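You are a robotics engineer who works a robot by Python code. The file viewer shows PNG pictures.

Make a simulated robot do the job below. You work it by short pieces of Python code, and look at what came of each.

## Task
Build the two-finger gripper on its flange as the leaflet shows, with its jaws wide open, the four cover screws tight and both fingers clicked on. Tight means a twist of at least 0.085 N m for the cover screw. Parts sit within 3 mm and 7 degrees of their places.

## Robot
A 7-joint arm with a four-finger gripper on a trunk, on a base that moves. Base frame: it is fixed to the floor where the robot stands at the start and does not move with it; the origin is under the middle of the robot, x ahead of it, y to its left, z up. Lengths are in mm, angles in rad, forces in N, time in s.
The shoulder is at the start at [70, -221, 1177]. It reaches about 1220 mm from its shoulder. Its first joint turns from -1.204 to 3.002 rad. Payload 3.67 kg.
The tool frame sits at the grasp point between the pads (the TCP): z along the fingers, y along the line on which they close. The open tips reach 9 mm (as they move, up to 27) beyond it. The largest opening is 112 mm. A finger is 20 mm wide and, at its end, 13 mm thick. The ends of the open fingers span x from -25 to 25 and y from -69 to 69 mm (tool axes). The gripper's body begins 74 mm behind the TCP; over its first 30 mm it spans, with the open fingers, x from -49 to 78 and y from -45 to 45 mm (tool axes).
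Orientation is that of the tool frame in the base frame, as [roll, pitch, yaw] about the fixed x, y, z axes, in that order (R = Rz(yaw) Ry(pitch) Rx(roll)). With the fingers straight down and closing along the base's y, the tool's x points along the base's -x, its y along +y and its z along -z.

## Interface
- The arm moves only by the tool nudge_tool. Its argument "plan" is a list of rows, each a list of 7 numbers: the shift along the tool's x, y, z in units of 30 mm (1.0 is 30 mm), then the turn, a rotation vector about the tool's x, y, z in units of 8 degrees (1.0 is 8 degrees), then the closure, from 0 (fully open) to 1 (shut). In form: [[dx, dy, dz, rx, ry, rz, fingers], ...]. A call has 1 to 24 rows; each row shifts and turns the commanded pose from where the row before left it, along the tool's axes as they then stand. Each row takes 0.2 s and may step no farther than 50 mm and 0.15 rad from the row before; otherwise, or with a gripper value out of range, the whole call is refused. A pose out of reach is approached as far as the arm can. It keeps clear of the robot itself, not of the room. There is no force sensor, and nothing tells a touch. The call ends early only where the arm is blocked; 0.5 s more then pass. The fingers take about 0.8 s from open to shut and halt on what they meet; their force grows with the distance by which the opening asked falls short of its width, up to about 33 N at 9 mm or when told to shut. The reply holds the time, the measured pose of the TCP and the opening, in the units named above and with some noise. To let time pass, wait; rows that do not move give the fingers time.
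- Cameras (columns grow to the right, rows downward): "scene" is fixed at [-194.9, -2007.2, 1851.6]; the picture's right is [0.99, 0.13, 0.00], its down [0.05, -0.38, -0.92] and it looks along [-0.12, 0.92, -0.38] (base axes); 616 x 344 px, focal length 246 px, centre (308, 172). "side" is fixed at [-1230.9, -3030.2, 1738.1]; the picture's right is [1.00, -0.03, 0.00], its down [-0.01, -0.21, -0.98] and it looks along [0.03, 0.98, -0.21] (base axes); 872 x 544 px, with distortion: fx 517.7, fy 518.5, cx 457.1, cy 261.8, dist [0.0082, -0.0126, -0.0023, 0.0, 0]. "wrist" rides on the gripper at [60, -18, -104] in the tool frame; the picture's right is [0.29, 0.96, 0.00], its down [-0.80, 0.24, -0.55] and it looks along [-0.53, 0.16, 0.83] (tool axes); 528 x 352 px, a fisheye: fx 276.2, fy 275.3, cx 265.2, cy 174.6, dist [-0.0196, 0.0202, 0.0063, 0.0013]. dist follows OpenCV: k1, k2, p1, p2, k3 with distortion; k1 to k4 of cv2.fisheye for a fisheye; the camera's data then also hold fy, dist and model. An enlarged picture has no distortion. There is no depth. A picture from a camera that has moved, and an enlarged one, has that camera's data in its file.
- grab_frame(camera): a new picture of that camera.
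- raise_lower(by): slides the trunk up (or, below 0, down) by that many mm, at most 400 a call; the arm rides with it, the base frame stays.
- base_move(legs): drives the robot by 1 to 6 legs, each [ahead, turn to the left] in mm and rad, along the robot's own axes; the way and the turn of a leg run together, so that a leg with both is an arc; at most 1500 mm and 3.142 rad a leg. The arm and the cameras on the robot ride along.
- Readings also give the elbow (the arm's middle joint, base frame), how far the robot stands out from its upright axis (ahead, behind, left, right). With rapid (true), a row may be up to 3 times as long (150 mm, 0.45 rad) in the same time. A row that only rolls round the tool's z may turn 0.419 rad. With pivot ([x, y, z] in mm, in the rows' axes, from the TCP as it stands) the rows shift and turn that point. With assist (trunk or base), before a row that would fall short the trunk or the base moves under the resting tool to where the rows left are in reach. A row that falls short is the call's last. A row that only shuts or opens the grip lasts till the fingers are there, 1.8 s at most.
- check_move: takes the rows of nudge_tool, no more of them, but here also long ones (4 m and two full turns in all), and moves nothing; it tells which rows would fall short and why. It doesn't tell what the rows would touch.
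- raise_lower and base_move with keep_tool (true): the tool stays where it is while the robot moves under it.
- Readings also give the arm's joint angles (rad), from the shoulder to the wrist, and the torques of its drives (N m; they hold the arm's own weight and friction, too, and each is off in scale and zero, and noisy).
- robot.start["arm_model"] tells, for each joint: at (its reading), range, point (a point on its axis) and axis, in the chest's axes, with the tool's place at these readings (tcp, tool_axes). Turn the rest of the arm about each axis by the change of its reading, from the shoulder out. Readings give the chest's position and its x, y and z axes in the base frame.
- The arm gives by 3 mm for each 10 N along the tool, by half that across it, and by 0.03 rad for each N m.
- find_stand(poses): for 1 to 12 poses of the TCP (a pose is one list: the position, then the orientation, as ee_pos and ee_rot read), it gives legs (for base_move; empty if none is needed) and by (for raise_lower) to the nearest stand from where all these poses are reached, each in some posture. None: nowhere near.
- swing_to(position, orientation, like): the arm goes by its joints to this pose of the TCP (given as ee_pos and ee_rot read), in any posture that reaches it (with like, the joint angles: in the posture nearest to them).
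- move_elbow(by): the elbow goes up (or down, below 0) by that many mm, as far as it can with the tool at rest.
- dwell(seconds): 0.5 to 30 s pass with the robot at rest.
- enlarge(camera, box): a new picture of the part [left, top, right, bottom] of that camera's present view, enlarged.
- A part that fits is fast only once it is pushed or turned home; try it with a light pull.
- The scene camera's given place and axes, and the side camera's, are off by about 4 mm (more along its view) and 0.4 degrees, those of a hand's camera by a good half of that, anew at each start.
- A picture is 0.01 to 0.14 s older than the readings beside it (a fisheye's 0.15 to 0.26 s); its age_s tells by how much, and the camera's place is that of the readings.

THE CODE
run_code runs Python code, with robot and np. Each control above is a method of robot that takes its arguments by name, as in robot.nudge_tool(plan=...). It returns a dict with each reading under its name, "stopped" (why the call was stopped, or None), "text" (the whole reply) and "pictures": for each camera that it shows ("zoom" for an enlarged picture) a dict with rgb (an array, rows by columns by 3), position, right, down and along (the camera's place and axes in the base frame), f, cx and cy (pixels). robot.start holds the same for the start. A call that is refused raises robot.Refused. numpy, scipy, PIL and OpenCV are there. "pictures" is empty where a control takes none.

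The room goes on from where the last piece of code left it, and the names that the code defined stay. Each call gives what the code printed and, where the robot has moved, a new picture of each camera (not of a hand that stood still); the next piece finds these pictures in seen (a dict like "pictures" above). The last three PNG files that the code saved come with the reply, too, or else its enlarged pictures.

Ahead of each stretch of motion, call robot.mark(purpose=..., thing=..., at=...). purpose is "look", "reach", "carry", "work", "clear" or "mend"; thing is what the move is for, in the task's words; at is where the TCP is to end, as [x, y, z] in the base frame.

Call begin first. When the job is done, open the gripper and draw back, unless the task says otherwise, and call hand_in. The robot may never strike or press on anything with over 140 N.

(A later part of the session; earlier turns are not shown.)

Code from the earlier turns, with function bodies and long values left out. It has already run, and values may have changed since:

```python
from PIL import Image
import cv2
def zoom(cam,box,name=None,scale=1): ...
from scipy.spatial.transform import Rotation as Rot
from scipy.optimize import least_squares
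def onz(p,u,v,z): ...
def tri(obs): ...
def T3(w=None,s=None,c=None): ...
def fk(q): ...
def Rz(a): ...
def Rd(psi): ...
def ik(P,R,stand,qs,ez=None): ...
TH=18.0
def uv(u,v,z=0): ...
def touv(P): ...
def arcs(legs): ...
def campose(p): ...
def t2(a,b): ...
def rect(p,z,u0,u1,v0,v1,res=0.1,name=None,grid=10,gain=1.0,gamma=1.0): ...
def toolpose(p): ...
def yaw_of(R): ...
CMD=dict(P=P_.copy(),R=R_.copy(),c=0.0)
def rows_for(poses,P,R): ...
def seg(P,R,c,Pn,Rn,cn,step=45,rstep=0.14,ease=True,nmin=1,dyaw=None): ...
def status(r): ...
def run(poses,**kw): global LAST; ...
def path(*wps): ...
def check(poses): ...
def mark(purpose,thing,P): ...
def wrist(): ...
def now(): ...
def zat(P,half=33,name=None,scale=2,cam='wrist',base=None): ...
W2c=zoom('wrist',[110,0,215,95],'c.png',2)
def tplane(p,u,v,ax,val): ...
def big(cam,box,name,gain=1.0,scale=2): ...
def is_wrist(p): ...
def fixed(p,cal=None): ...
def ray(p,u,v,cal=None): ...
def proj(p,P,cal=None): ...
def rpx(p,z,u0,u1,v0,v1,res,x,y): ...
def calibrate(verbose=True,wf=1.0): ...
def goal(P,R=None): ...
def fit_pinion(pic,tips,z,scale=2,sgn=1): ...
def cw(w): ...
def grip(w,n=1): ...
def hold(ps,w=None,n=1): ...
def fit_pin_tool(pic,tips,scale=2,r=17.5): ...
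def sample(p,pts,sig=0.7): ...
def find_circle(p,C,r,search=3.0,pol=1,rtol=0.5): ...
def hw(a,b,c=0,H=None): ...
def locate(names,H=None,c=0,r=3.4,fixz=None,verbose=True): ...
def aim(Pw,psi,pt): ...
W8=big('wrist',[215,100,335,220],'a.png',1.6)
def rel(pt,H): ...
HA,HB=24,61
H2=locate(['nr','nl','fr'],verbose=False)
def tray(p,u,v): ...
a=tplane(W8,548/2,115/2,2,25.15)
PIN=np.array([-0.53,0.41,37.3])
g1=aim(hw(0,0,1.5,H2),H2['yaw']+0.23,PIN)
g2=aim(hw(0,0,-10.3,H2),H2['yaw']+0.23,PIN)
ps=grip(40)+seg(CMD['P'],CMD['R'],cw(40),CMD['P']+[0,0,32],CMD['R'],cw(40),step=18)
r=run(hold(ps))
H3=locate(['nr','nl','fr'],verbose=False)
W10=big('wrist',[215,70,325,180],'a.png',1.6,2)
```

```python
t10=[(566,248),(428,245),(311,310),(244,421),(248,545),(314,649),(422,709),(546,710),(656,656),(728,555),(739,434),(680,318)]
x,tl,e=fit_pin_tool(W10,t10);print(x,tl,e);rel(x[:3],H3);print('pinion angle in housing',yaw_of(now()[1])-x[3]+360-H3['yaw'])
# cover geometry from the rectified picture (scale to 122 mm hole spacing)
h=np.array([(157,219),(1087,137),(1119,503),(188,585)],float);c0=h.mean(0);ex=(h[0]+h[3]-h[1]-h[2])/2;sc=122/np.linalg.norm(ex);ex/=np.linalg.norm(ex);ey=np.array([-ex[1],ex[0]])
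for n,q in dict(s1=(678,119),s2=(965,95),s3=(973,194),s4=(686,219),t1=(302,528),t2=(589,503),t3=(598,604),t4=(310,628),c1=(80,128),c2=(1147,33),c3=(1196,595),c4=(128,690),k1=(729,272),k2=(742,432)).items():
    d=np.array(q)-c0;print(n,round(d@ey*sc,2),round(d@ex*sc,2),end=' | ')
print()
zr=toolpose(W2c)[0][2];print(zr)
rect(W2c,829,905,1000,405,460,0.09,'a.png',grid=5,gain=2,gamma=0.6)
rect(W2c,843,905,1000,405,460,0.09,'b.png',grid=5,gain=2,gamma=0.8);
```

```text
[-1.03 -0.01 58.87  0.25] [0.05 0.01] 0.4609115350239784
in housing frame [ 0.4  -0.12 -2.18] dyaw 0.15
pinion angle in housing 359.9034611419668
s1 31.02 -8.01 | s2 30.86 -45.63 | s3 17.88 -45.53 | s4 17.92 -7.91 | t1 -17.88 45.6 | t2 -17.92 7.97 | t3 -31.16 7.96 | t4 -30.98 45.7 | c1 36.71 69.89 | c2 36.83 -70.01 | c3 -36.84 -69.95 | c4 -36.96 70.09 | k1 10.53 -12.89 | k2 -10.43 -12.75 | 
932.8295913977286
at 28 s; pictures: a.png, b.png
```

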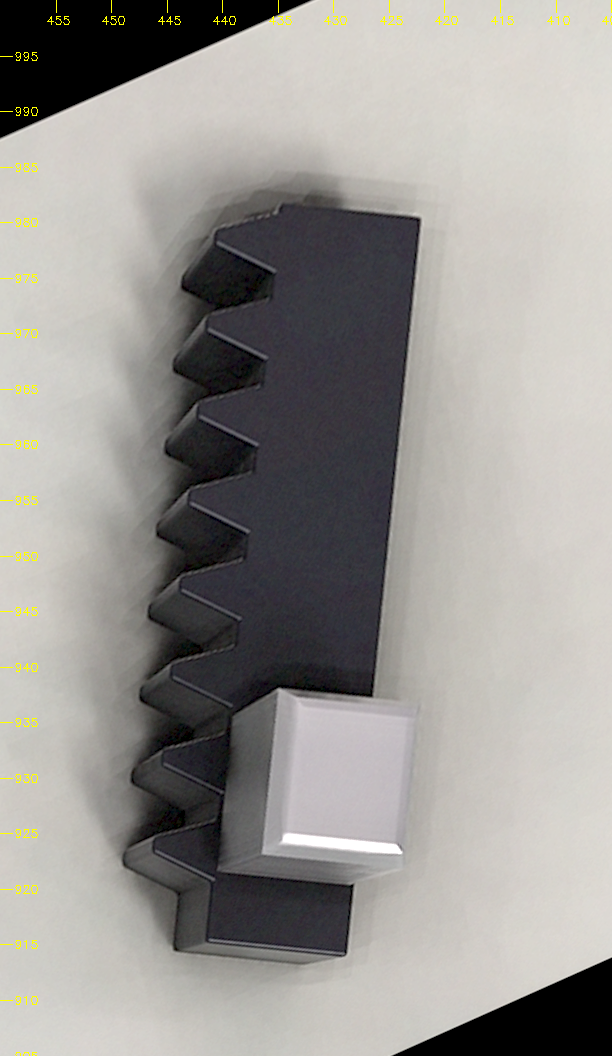

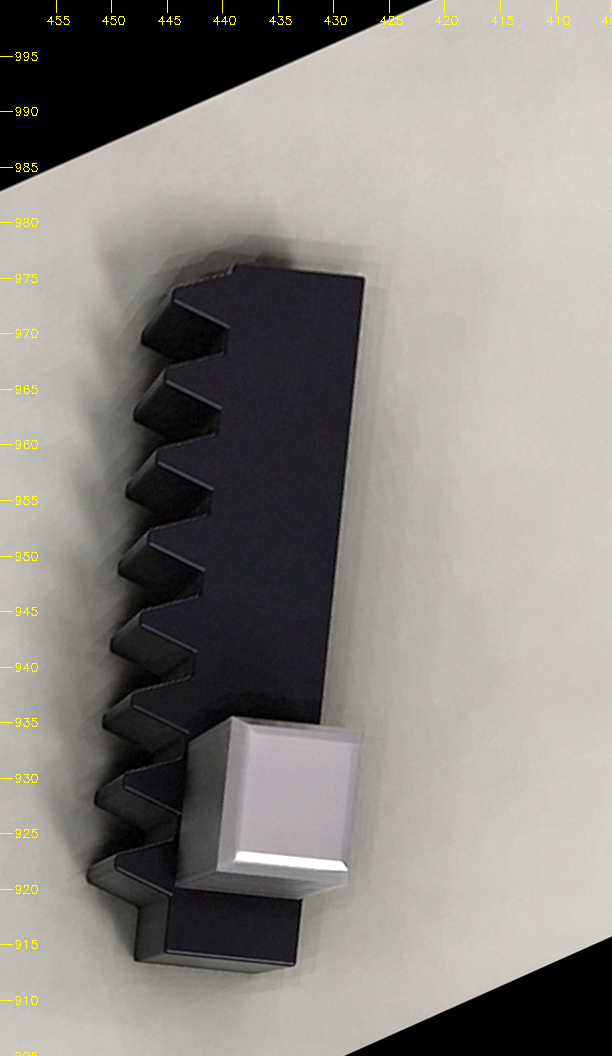

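```python
HOUS=dict(C=uv(865.4,88.9,915.8),yaw=17.22)
OFF=uv(-1.5,1.0,-1.6)   # usual measured-minus-commanded offset
def Rb(psi): return Rd(TH+psi)
def tcp_for(Pw,R,pt): return np.array(Pw,float)-R@np.array(pt,float)
R1=Rb(-5.66);tg=tcp_for(uv(928.0,433.7,829),R1,[15,0,30])
mark('reach','first rack',tg)
ps=path(dict(P=uv(900,330,972),R=Rb(-3),c=cw(34),ease=False),dict(P=uv(935,420,935),R=R1,c=cw(30),ease=False),dict(P=tg+[0,0,24]-OFF,step=28))
r=run(hold(ps,n=2))
W11=big('wrist',[205,50,325,170],'a.png',2.0,2)
```

```text
NOTE ["joints allow a turn about the tool's z of: [5.236, -1.396]"]
t 30.5 cam-tcp [943.92 432.08 883.98] yaw 12.28 err [-0.51  0.86 -0.62] rot err(deg) [-0.07  0.2  -0.06] ee-cam [-0.54  0.26 -1.28] w 29.6 stopped None
   q [ 1.85  0.15  1.1   1.67  1.83  1.13 -1.62] tq [47.09  2.66 16.84 -3.63 -0.21 -0.09  0.14] elbow [ 845.57    2.21 1302.3 ]
at 31 s; pictures: scene, wrist, side, a.png
```

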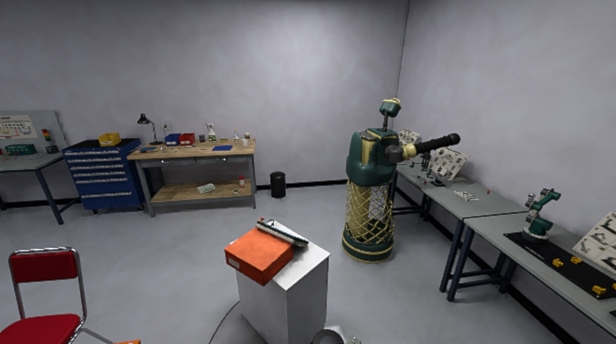

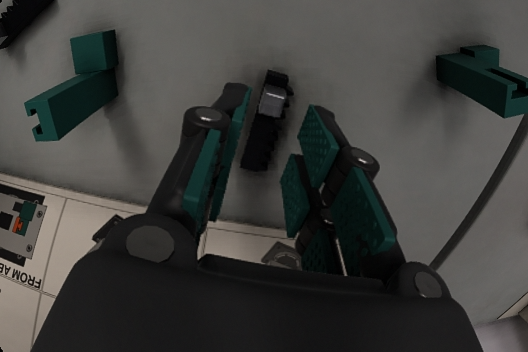

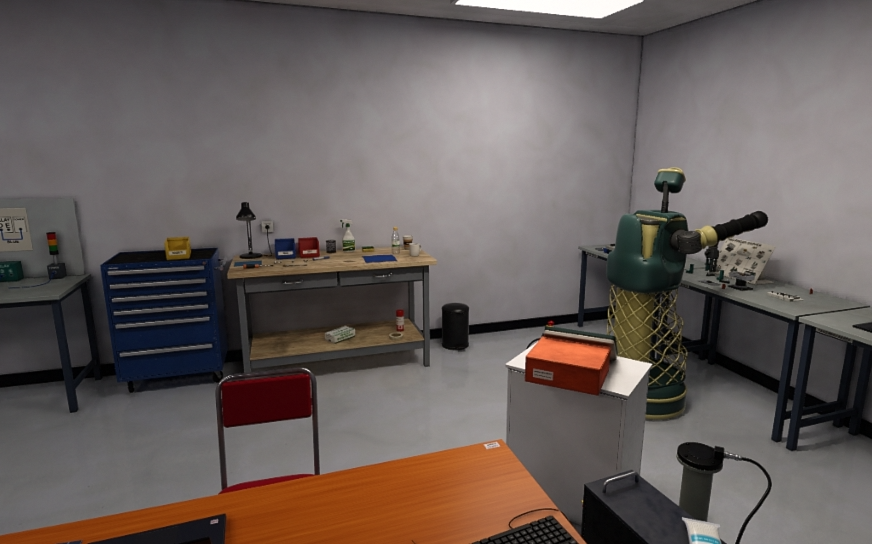

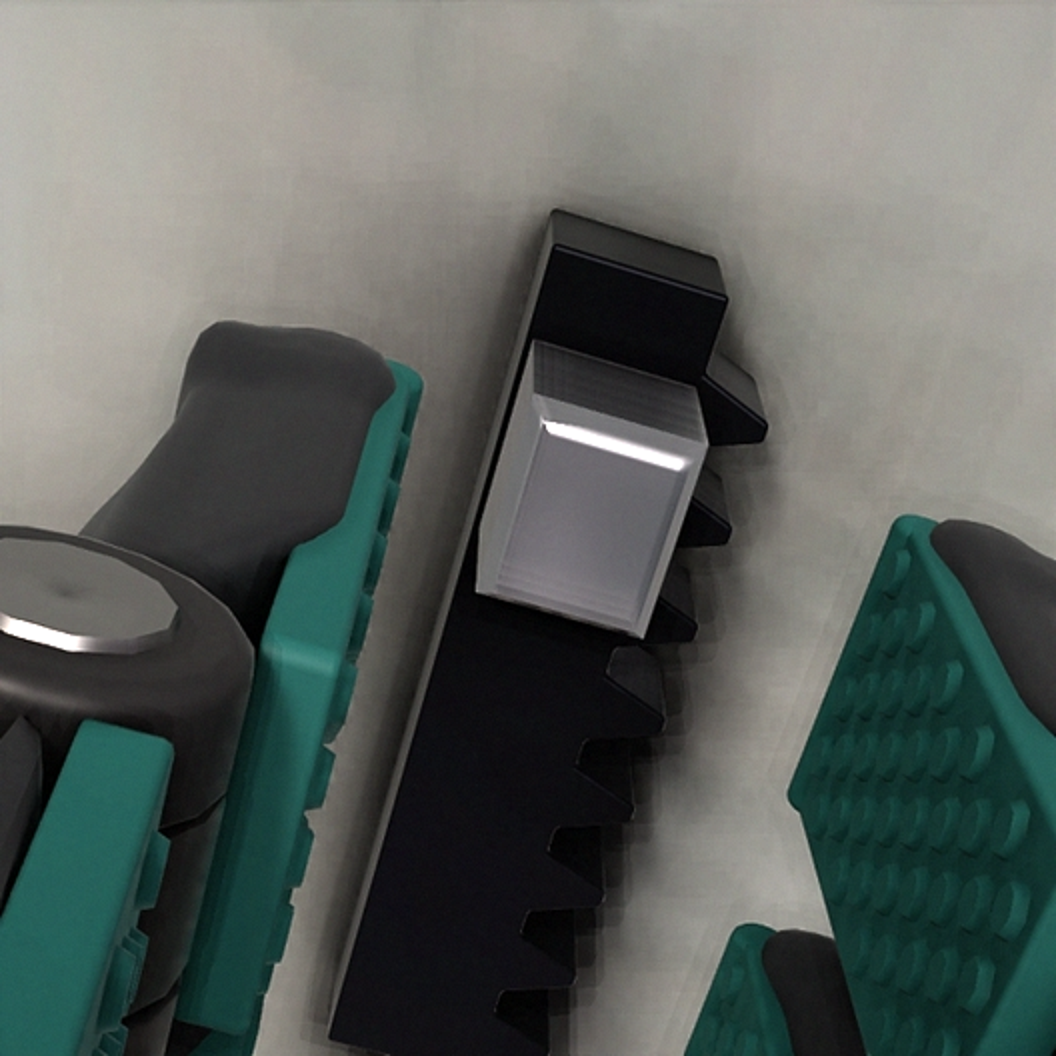

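```python
FLIP=np.diag([-1.,1,-1])   # level object frame at yaw 0 seen in tool axes
def pnp(obs,scale=2,tilt=False,z0=40,fixz=None,verbose=True):
    """obs: (pic,(u,v),(X,Y,Z)). Gives the object's origin and axes in the tool frame"""
    def pose(x):
        return x[:3],FLIP@Rz(x[3])@Rot.from_rotvec(np.radians([x[4],x[5],0])).as_matrix()
    def f(x):
        t,Ro=pose(x);res=[]
        for p,q,X in obs:
            P,R=toolpose(p);res+=list((proj(p,P+R@(t+Ro@np.array(X,float)))-np.array(q)/scale)*130/p['f'])
        res+=list(x[4:6]*(0.02 if tilt else 5))
        if fixz is not None: res.append((x[2]-fixz)*5)
        return np.array(res)
    s=min((least_squares(f,[0,0,z0,a,0,0]) for a in (0,90,180,270)),key=lambda s:s.cost)
    t,Ro=pose(s.x)
    if verbose: print('origin(tool)',t,'yaw-rel %.2f'%((s.x[3]+180)%360-180),'tilt',s.x[4:6],'res',np.round(np.hypot(*s.fun[:2*len(obs)].reshape(-1,2).T),2))
    return t,Ro
PITCH=np.pi*2.5
def tooth(k): return (8.13+PITCH*(k-1),18.2,0)
obs=[(W11,q,X) for q,X in [((555,246),(0,0,0)),((728,298),(0,12.5,0)),((330,1037),(66.6,0,0)),((766,434),tooth(1)),((730,538),tooth(2)),((695,633),tooth(3)),((663,725),tooth(4)),((632,814),tooth(5)),((602,899),tooth(6)),((573,980),tooth(7))]]
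t,Ro=pnp(obs)
def onobj(p,q,t,Ro,ax,val,scale=2):
    o,d=tray(p,q[0]/scale,q[1]/scale);o=Ro.T@(o-t);d=Ro.T@d;return o+d*(val-o[ax])/d[ax]
print('stud base',onobj(W11,(533,340),t,Ro,2,0),onobj(W11,(696,387),t,Ro,2,0),'bottom',onobj(W11,(553,210),t,Ro,0,0))
print('stud shoulder',onobj(W11,(533,393),t,Ro,0,6.25),onobj(W11,(707,444),t,Ro,0,6.25),onobj(W11,(476,591),t,Ro,2,13),onobj(W11,(644,638),t,Ro,2,13))
print('stud centre',t+Ro@[13.3,6.25,0])
```

```text
origin(tool) [28.22 -7.46 53.28] yaw-rel -0.12 tilt [ 0. -0.] res [0.02 0.04 0.09 0.01 0.09 0.05 0.07 0.02 0.05 0.11]
stud base [6.47 0.32 0.  ] [ 6.36 12.32  0.  ] bottom [  0.    -0.01 -11.25]
stud shoulder [ 6.25  0.18 13.82] [ 6.25 12.07 13.76] [20.45  0.28 13.  ] [20.46 12.37 13.  ]
stud centre [14.91 -1.24 53.28]
at 31 s; pictures: none, as the robot has not moved
```

```python
def shift_tool(d,dpsi=0):
    Pm,Rm=now(); return dict(P=CMD['P']+Rm@np.array(d,float),R=Rz(dpsi)@CMD['R'])
g=shift_tool([0,-1.24,23.3],-0.1)
r=run(hold(hold(path(dict(**g,step=12,c=cw(24)))),0))
W12=big('wrist',[205,70,325,190],'a.png',2.0,2)
```

```text
NOTE ["joints allow a turn about the tool's z of: [5.236, -1.396]"]
t 31.8 cam-tcp [942.51 431.02 860.83] yaw 12.27 err [-1.72  1.06 -0.47] rot err(deg) [-0.23 -0.26  0.03] ee-cam [0.24 0.05 1.27] w 12.2 stopped None
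   q [ 1.83  0.15  1.08  1.67  1.8   1.11 -1.61] tq [46.92  2.48 17.17 -3.22 -0.11 -0.08  0.06] elbow [ 848.1     6.44 1288.4 ]
at 32 s; pictures: scene, wrist, side, a.png
```

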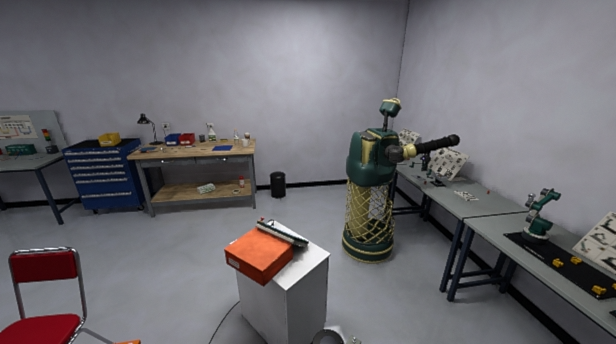

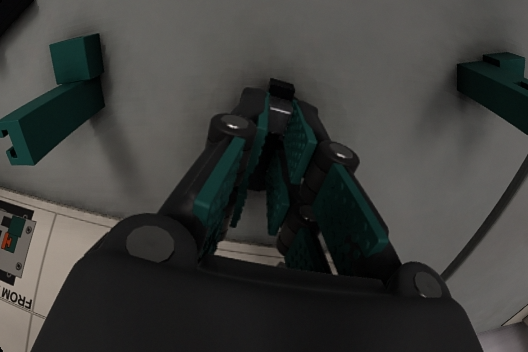

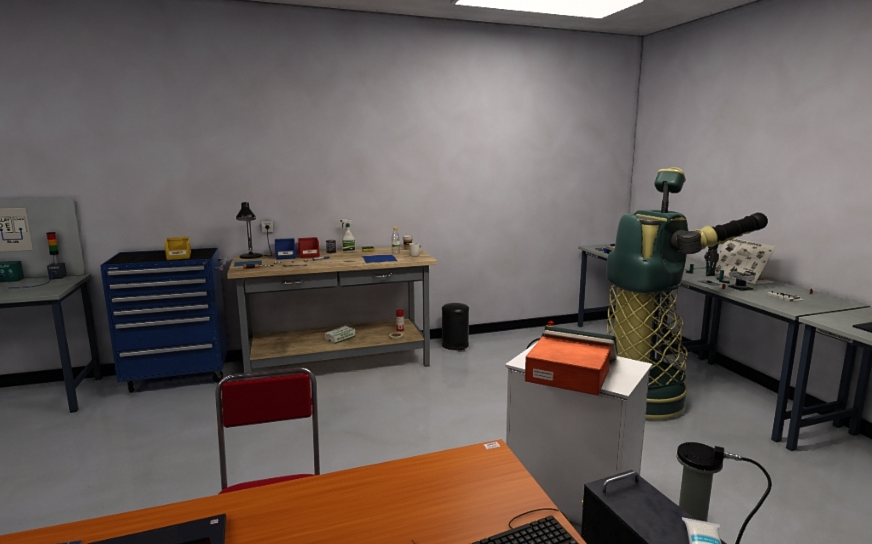

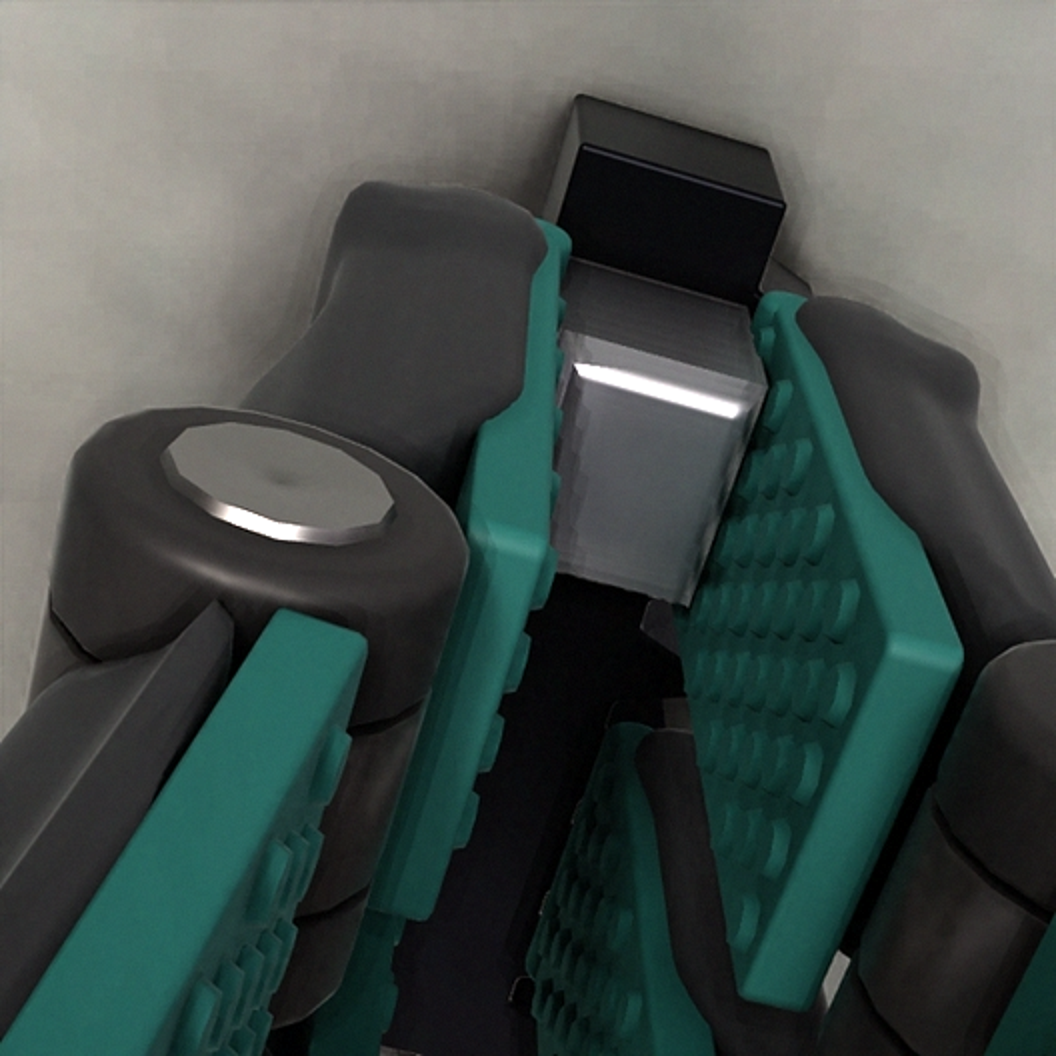

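```python
obs=[(W12,q,X) for q,X in [((583,143),(0,0,0)),((786,204),(0,12.5,0)),((581,94),(0,0,-11.3)),((769,150),(0,12.5,-11.3)),((751,306),(6.4,12.25,0)),((769,385),(6.4,12.25,13.8)),((689,607),(20.4,12.25,13.8))]]
pnp(obs);t,Ro=pnp(obs,fixz=30)
def place(H,a,b,c,dyaw,t,Ro):
    """aim() so that the held object's origin comes to (a,b,c) of H, its X axis at H's yaw + dyaw"""
    Pm,Rm=now();X=Rm@Ro[:,0];cur=np.degrees(np.arctan2(X[1],X[0]))
    d=(H['yaw']+dyaw-cur+180)%360-180
    return aim(hw(a,b,c,H),yaw_of(Rm)+d,t)
def relo(H,t,Ro):
    Pm,Rm=now();Hr=Rz(H['yaw']);q=Hr.T@(Pm+Rm@t-H['C']);M=Hr.T@Rm@Ro
    print('object in housing',q,'yaw %.2f'%np.degrees(np.arctan2(M[1,0],M[0,0])),'up axis tilt',np.degrees(M[:2,2]));return q
g=place(HOUS,-30.9,51.25,17,-90,t,Ro)
print(touv(g['P']),yaw_of(g['R']))
mark('carry','first rack',g['P']-[0,0,18])
P0=CMD['P']
ps=path(dict(P=P0+[0,0,50],step=26,ease=False),dict(P=uv(925,385,965),R=Rb(-18),ease=False),dict(P=g['P']+uv(4,22,18),R=Rb(-88),ease=False),dict(**g,step=15))
print(len(ps));check(ps)
r=run(hold(ps,n=2))
W13=big('wrist',[205,70,325,190],'a.png',2.0,2)
```

```text
origin(tool) [28.64 -6.18 30.4 ] yaw-rel 0.17 tilt [0. 0.] res [0.07 0.11 0.08 0.09 0.2  0.03 0.04]
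origin(tool) [28.75 -6.25 30.  ] yaw-rel 0.17 tilt [0. 0.] res [0.06 0.13 0.09 0.08 0.19 0.05 0.09]
[842.8  110.8  963.39] -72.98088326770821
15
every row is in reach
NOTE ["joints allow a turn about the tool's z of: [4.014, -2.618]"]
t 35.7 cam-tcp [842.56 111.33 963.09] yaw -73.03 err [-0.24  0.53 -0.3 ] rot err(deg) [ 0.03 -0.06 -0.05] ee-cam [ 0.17 -0.74  0.41] w 12.2 stopped None
   q [ 2.24  0.74  0.8   2.23  1.81  1.08 -0.29] tq [33.87 -9.35 14.51 -3.66 -0.22 -0.09  0.08] elbow [ 679.81 -286.92 1404.7 ]
at 36 s; pictures: scene, wrist, side, a.png
```

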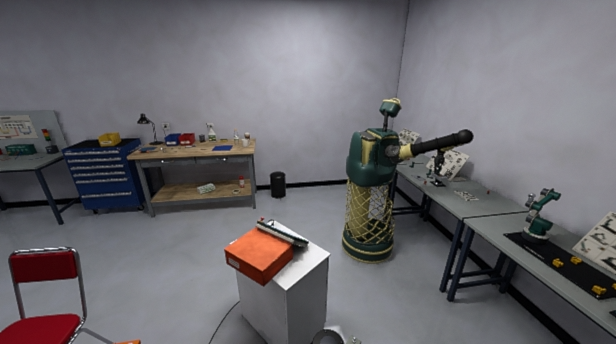

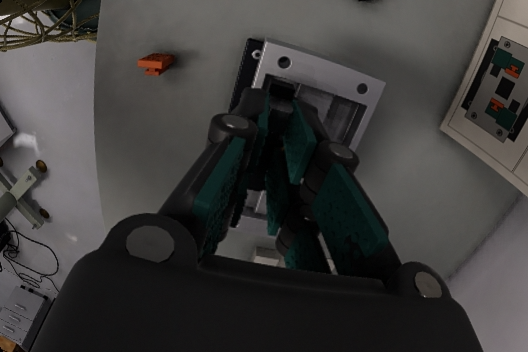

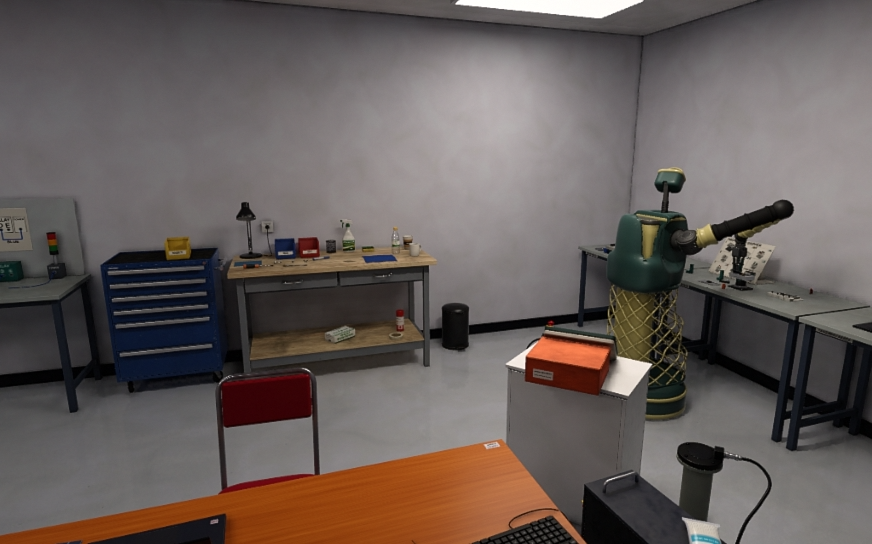

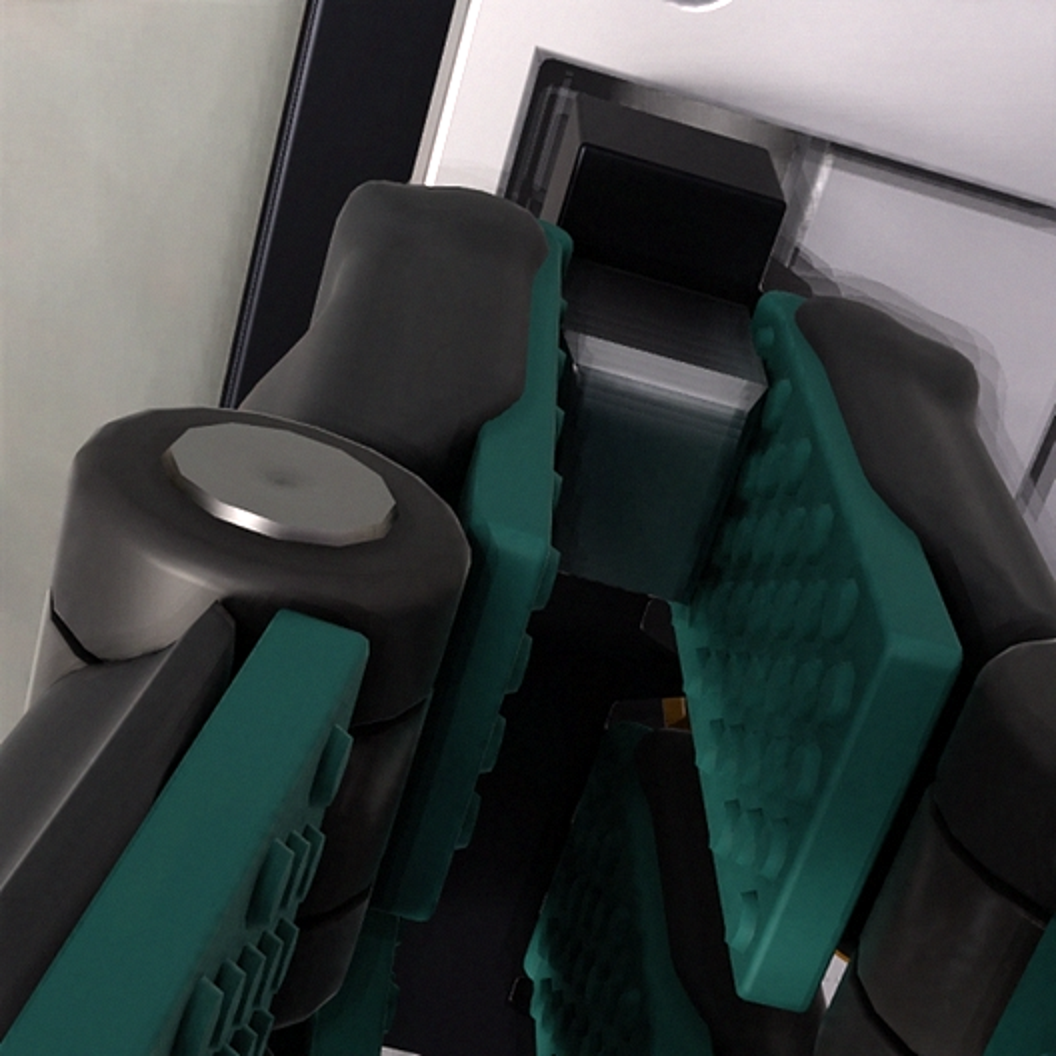

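```python
H4=locate(['nl','fl']);relo(H4,t,Ro)
Pm,Rm=now()
print('pocket corner',Rz(H4['yaw']).T@(onz(W13,536/2,46/2,H4['C'][2])-H4['C']))
LF=zoom('wrist',[440,20,528,160])
# rectify the leaflet's top view on its four screws
Image.fromarray(LF['rgb']).resize((1056,1056),Image.BICUBIC).save('a.png')
```

```text
nl [842.27 149.32 915.8 ] 3.4 0.024
   fl [890.41 148.76 915.8 ] 3.42 0.037
housing [865.51  88.11 916.24] 17.34 res 0.009
object in housing [-29.26  51.75  16.85] yaw -90.19 up axis tilt [-0.06 -0.03]
pocket corner [-32.25  52.62   0.  ]
at 36 s; pictures: a.png
```

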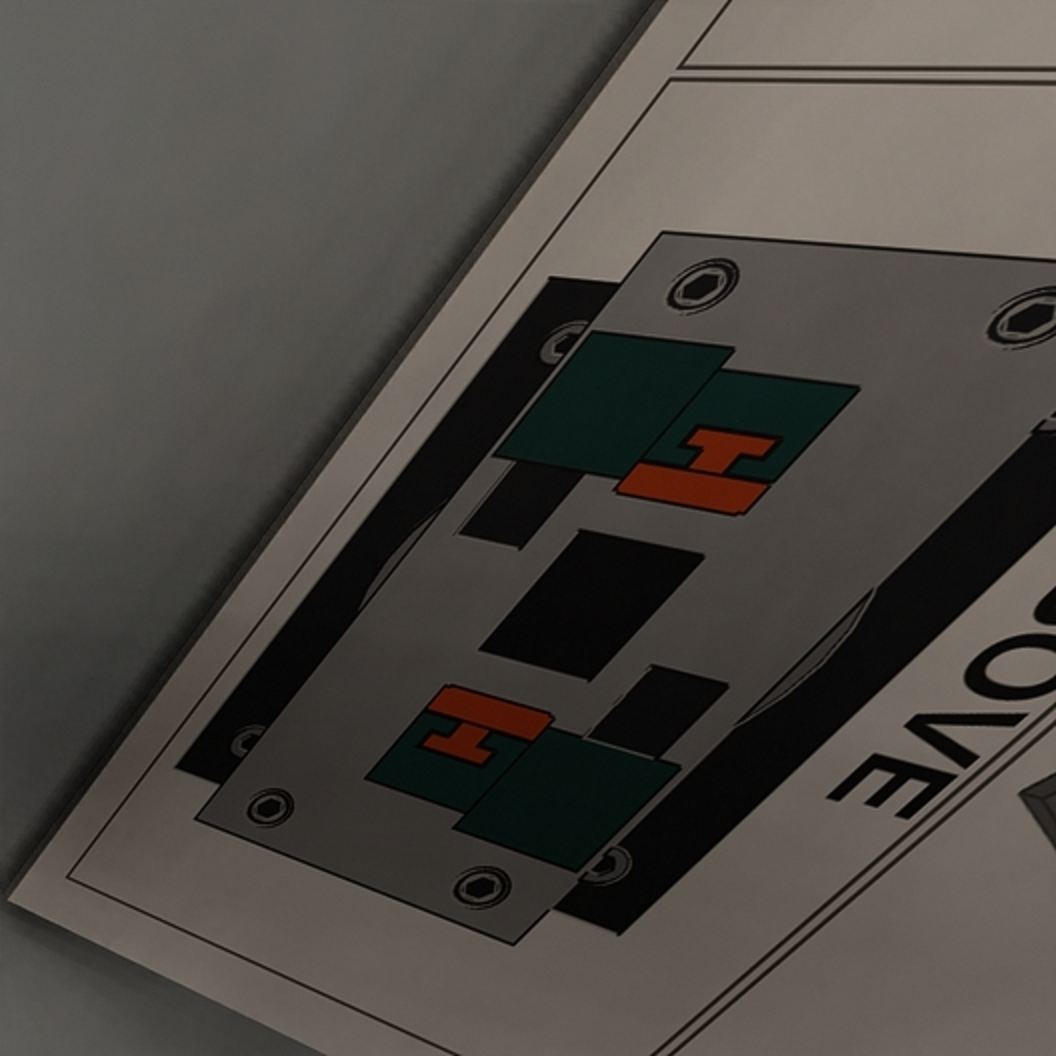

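```python
Hh=cv2.getPerspectiveTransform(np.float32([(702,286),(1026,318),(269,807),(482,888)]),np.float32([(-24,61),(24,61),(-24,-61),(24,-61)]))
pts=np.float32([[(593,331),(734,347),(494,456),(860,387),(779,483),(621,492),(746,515),(680,765),(582,872),(453,828),(366,777),(446,686),(553,717),(662,232),(460,534),(581,531),(704,554)]])
print(cv2.perspectiveTransform(pts,Hh)[0].round(1).tolist())
g1=place(H4,-30.95,51.25,13.5,-90,t,Ro)
r=run(hold(path(dict(**g1)),n=2))
H4=locate(['nl','fl'],verbose=False);relo(H4,t,Ro)
Image.new('RGB',(8,8)).save('a.png')
```

```text
[[-35.599998474121094, 50.70000076293945], [-11.300000190734863, 50.900001525878906], [-35.29999923706055, 24.0], [11.300000190734863, 46.79999923706055], [12.199999809265137, 28.399999618530273], [-9.5, 21.700000762939453], [11.800000190734863, 21.799999237060547], [35.0, -25.299999237060547], [36.099998474121094, -50.900001525878906], [10.899999618530273, -51.29999923706055], [-11.0, -47.099998474121094], [-10.699999809265137, -23.5], [10.699999809265137, -23.399999618530273], [-37.400001525878906, 70.0], [-30.200000762939453, 7.400000095367432], [-10.5, 13.0], [10.899999618530273, 13.5]]
NOTE ["joints allow a turn about the tool's z of: [4.014, -2.618]"]
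t 36.4 cam-tcp [841.34 110.43 958.98] yaw -73.12 err [ 0.15  0.1  -1.06] rot err(deg) [ 0.09  0.09 -0.33] ee-cam [-1.73  1.91  0.22] w 12.2 stopped None
   q [ 2.24  0.74  0.8   2.23  1.81  1.07 -0.28] tq [34.79 -9.17 14.96 -3.43 -0.12  0.    0.05] elbow [ 684.11 -287.26 1399.9 ]
housing [865.69  87.58 916.41] 17.25 res 0.012
object in housing [-30.76  51.36  12.62] yaw -90.20 up axis tilt [ 0.09 -0.09]
at 36 s; pictures: scene, wrist, side, a.png
```

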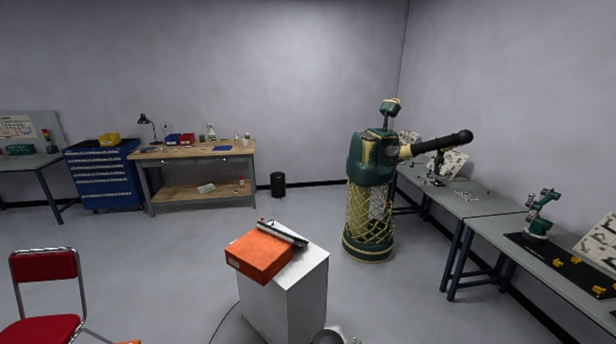

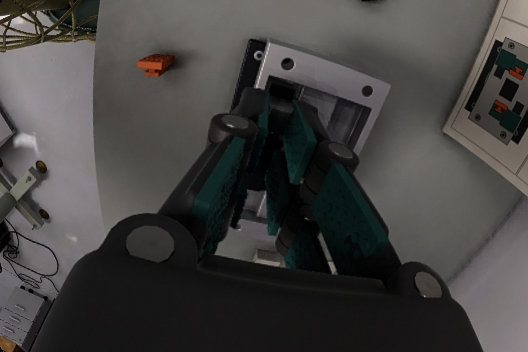

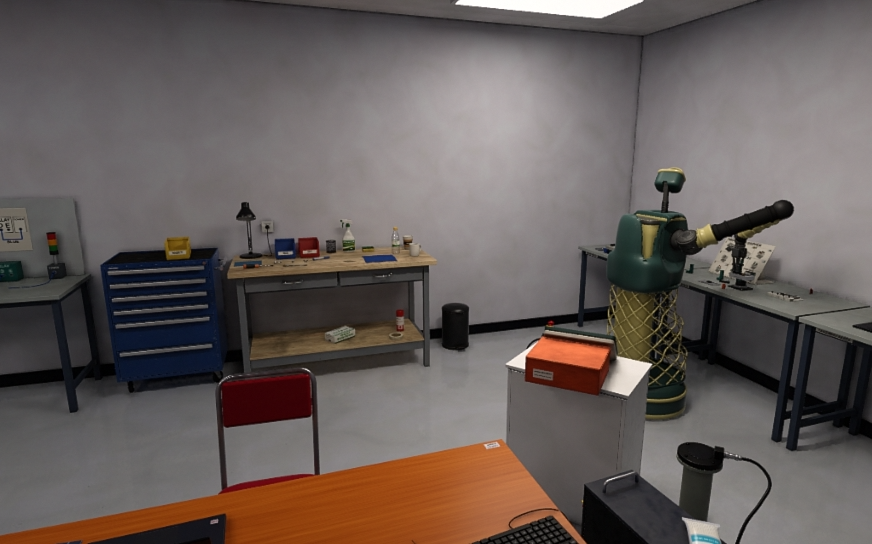

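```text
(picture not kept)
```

```python
r=run(hold(path(dict(P=CMD['P']+uv(-0.05,-0.1,-14.2),step=3.6,ease=False)),n=2))
H4=locate(['nl','fl'],verbose=False);relo(H4,t,Ro)
W14=big('wrist',[205,70,325,190],'a.png',2.0,2)
```

```text
NOTE ["joints allow a turn about the tool's z of: [4.014, -2.618]"]
t 37.7 cam-tcp [840.71 111.88 946.02] yaw -73.06 err [-0.44  1.64  0.18] rot err(deg) [ 0.13 -0.21 -0.26] ee-cam [-0.48 -1.21 -0.02] w 12.2 stopped None
   q [ 2.22  0.74  0.79  2.24  1.78  1.05 -0.27] tq [31.32 -9.91 12.26 -1.47  0.31  0.08  0.16] elbow [ 686.98 -281.36 1398.3 ]
housing [865.34  88.22 915.87] 17.26 res 0.001
object in housing [-30.93  52.19   0.2 ] yaw -90.14 up axis tilt [-0.21 -0.14]
at 38 s; pictures: scene, wrist, side, a.png
```

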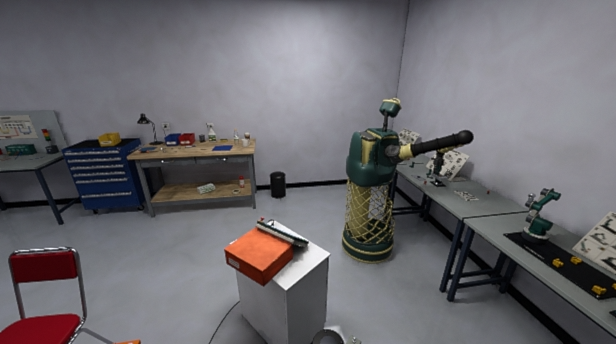

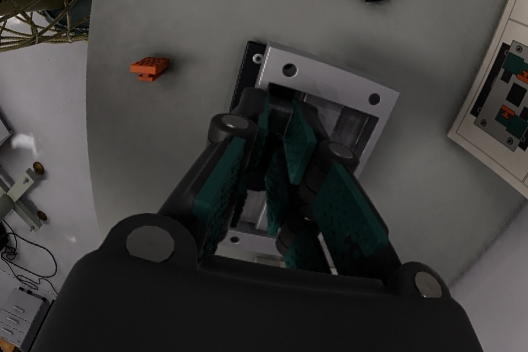

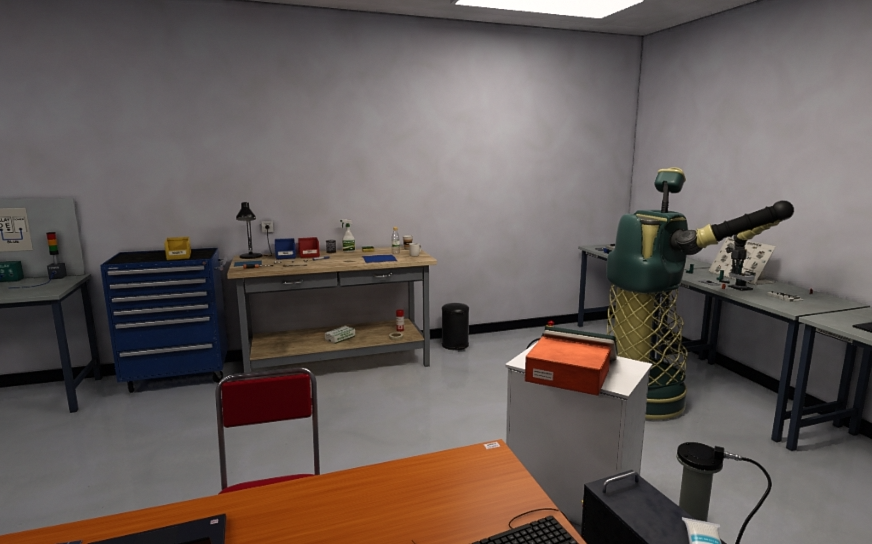

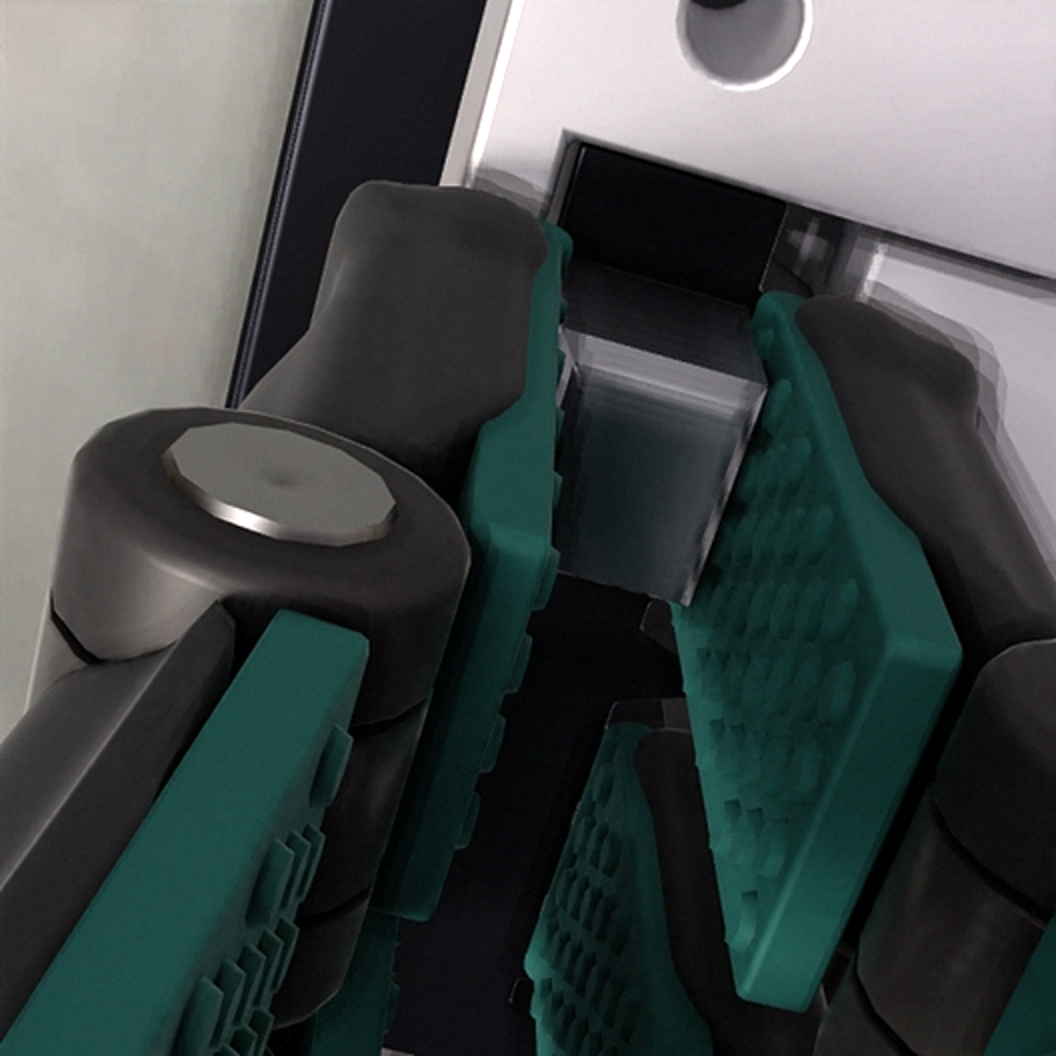

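```python
mark('clear','first rack',CMD['P']+[0,0,35])
ps=grip(24)+seg(CMD['P'],CMD['R'],cw(24),CMD['P']+uv(0,0,34),CMD['R'],cw(32),step=18)
r=run(hold(ps,n=2))
H4=locate(['nl','fl'],verbose=False)
W15=big('wrist',[225,45,345,185],'a.png',2.0,2)
```

```text
NOTE ["joints allow a turn about the tool's z of: [4.014, -2.618]"]
t 39.1 cam-tcp [841.03 112.17 977.86] yaw -72.97 err [-0.12  1.93 -1.98] rot err(deg) [ 0.06  0.26 -0.18] ee-cam [-0.71 -0.89 -0.16] w 32.4 stopped None
   q [ 2.26  0.75  0.81  2.23  1.84  1.1  -0.3 ] tq [ 33.32 -10.25  14.35  -4.1   -0.04   0.06   0.03] elbow [ 673.21 -287.82 1408.4 ]
housing [865.77  89.06 916.2 ] 17.28 res 0.008
at 39 s; pictures: scene, wrist, side, a.png
```

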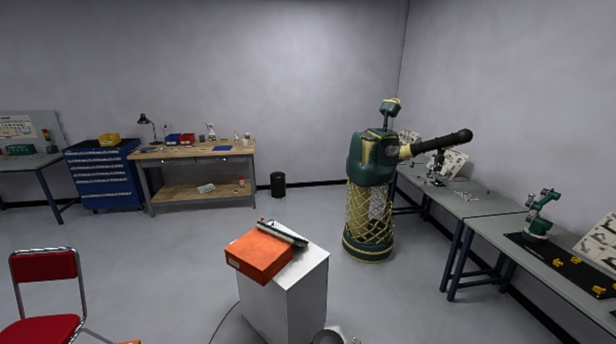

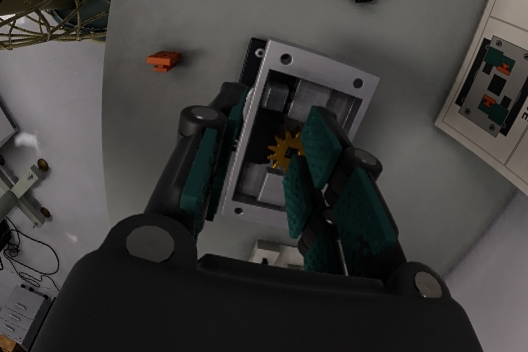

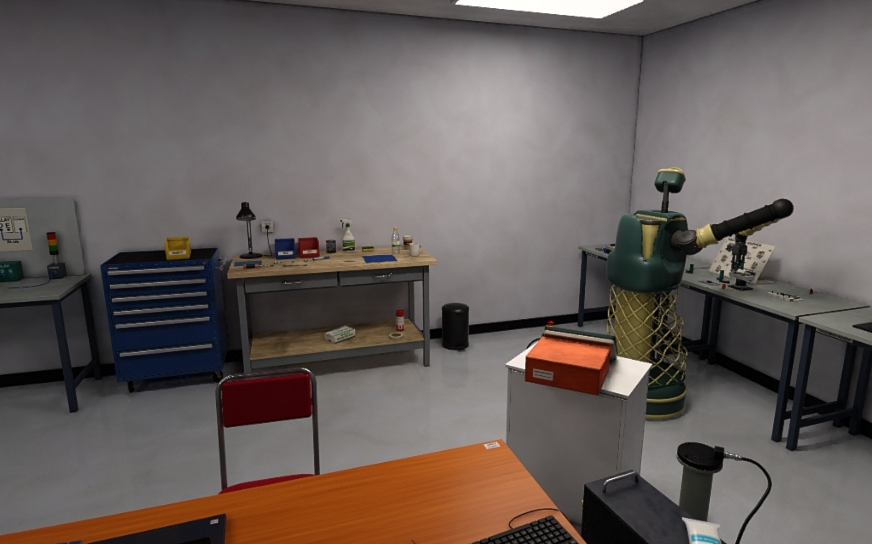

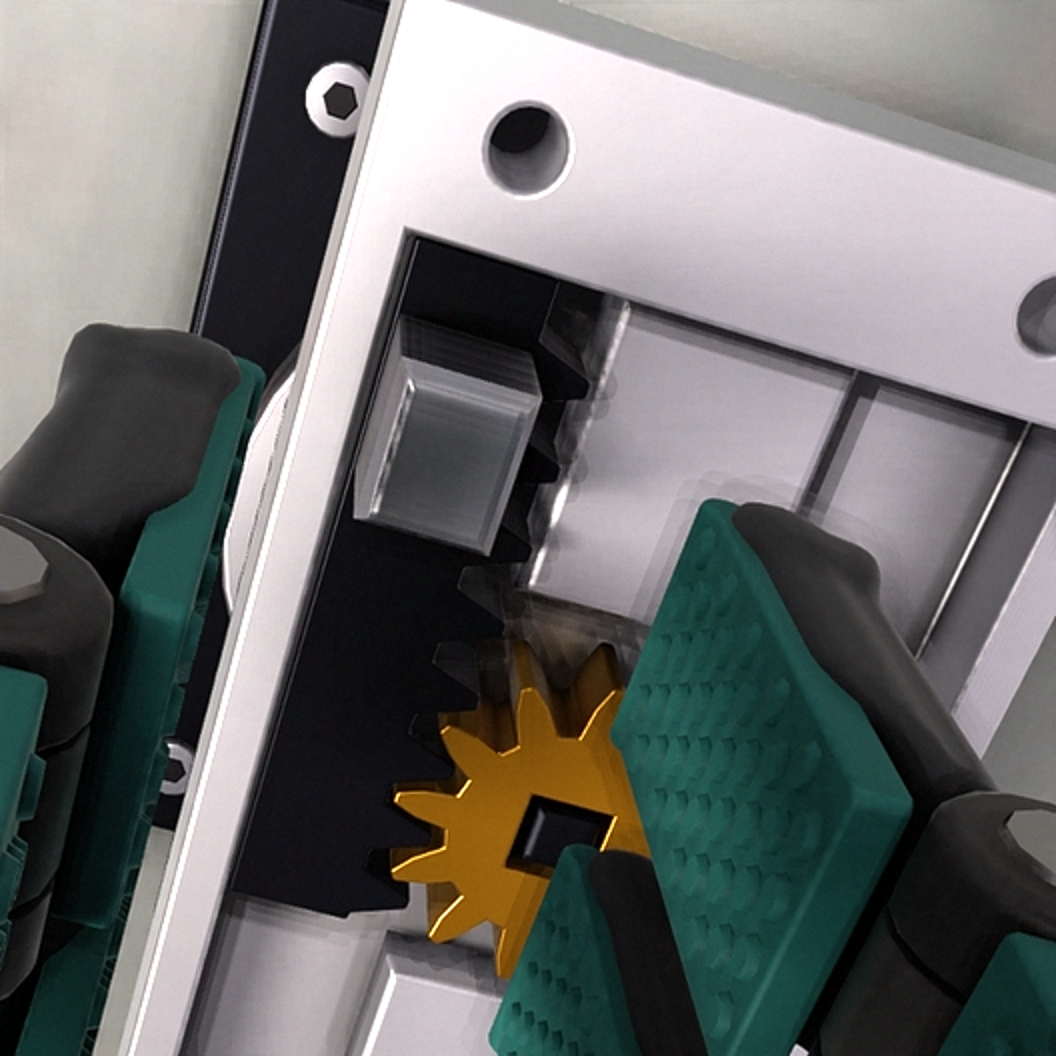

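```python
obs=[(W15,q,X) for q,X in [((232,888),(66.6,0,0)),((588,388),tooth(1)),((557,474),tooth(2)),((528,556),tooth(3)),((403,316),(6.4,0.25,0)),((403,356),(6.4,0.25,13.8)),((541,392),(6.4,12.25,13.8)),((354,517),(20.4,0.25,13.8)),((489,557),(20.4,12.25,13.8)),((408,904),tooth(8))]]
tt,RR=pnp(obs,tilt=True);relo(H4,tt,RR)
x,tl,e=fit_pin_tool(W15,[(617,690),(528,688),(443,731),(393,796),(390,874),(434,939),(503,975)]);print(x,tl,e);rel(x[:3],H4);print('pinion angle',(yaw_of(now()[1])-x[3]-H4['yaw']+15)%30-15)
# second rack from the earlier rectified view
def rp(x,y): return np.array([905-y*0.09,290-x*0.09])
t8,t1=rp(312,490),rp(835,179);e=(t8-t1)/np.linalg.norm(t8-t1);n=np.array([-e[1],e[0]])
stud2=t1+e*(13.4-8.13)-n*(18.2-6.25);print(e,n,stud2,np.degrees(np.arctan2(e[1],e[0])))
Image.new('RGB',(8,8)).save('a.png')
```

```text
origin(tool) [28.66 -5.43 63.74] yaw-rel -0.04 tilt [ 0.36 -0.8 ] res [0.07 0.25 0.09 0.18 0.26 0.13 0.3  0.07 0.18 0.08]
object in housing [-30.63  51.55  -2.03] yaw -90.29 up axis tilt [-0.1   0.75]
[-23.02  25.23  62.82 360.22] [0.46 1.21] 0.9563631985309796
in housing frame [-0.19 -0.27 -1.31] dyaw -90.25
pinion angle -0.4702934652704016
[-0.51  0.86] [-0.86 -0.51] [896.47 225.49] 120.73767514816475
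at 39 s; pictures: a.png
```

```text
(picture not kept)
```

```python
OFF=uv(-0.6,1.0,-1.0)
R2=Rb(-59.3);tg=tcp_for(uv(896.5,225.5,829),R2,[15,0,30])
mark('reach','second rack',tg)
ps=path(dict(P=uv(895,205,968),R=Rb(-64),c=cw(28),ease=False,step=40),dict(P=tg+[0,0,60]-OFF,R=R2,ease=False),dict(P=tg+[0,0,23]-OFF,step=20))
r=run(hold(ps,n=2))
W16=big('wrist',[215,0,345,130],'a.png',2.0,2)
```

```text
NOTE ["joints allow a turn about the tool's z of: [4.538, -2.269]"]
t 41.2 cam-tcp [904.96 214.08 881.88] yaw -41.43 err [ 0.2   2.48 -1.12] rot err(deg) [-0.03  0.17 -0.13] ee-cam [ 0.14 -1.47 -0.18] w 28.4 stopped None
   q [ 2.01  0.51  0.88  2.02  1.76  1.   -0.75] tq [41.73 -3.14 15.21 -2.57 -0.17 -0.02  0.14] elbow [ 782.36 -178.08 1354.5 ]
at 41 s; pictures: scene, wrist, side, a.png
```

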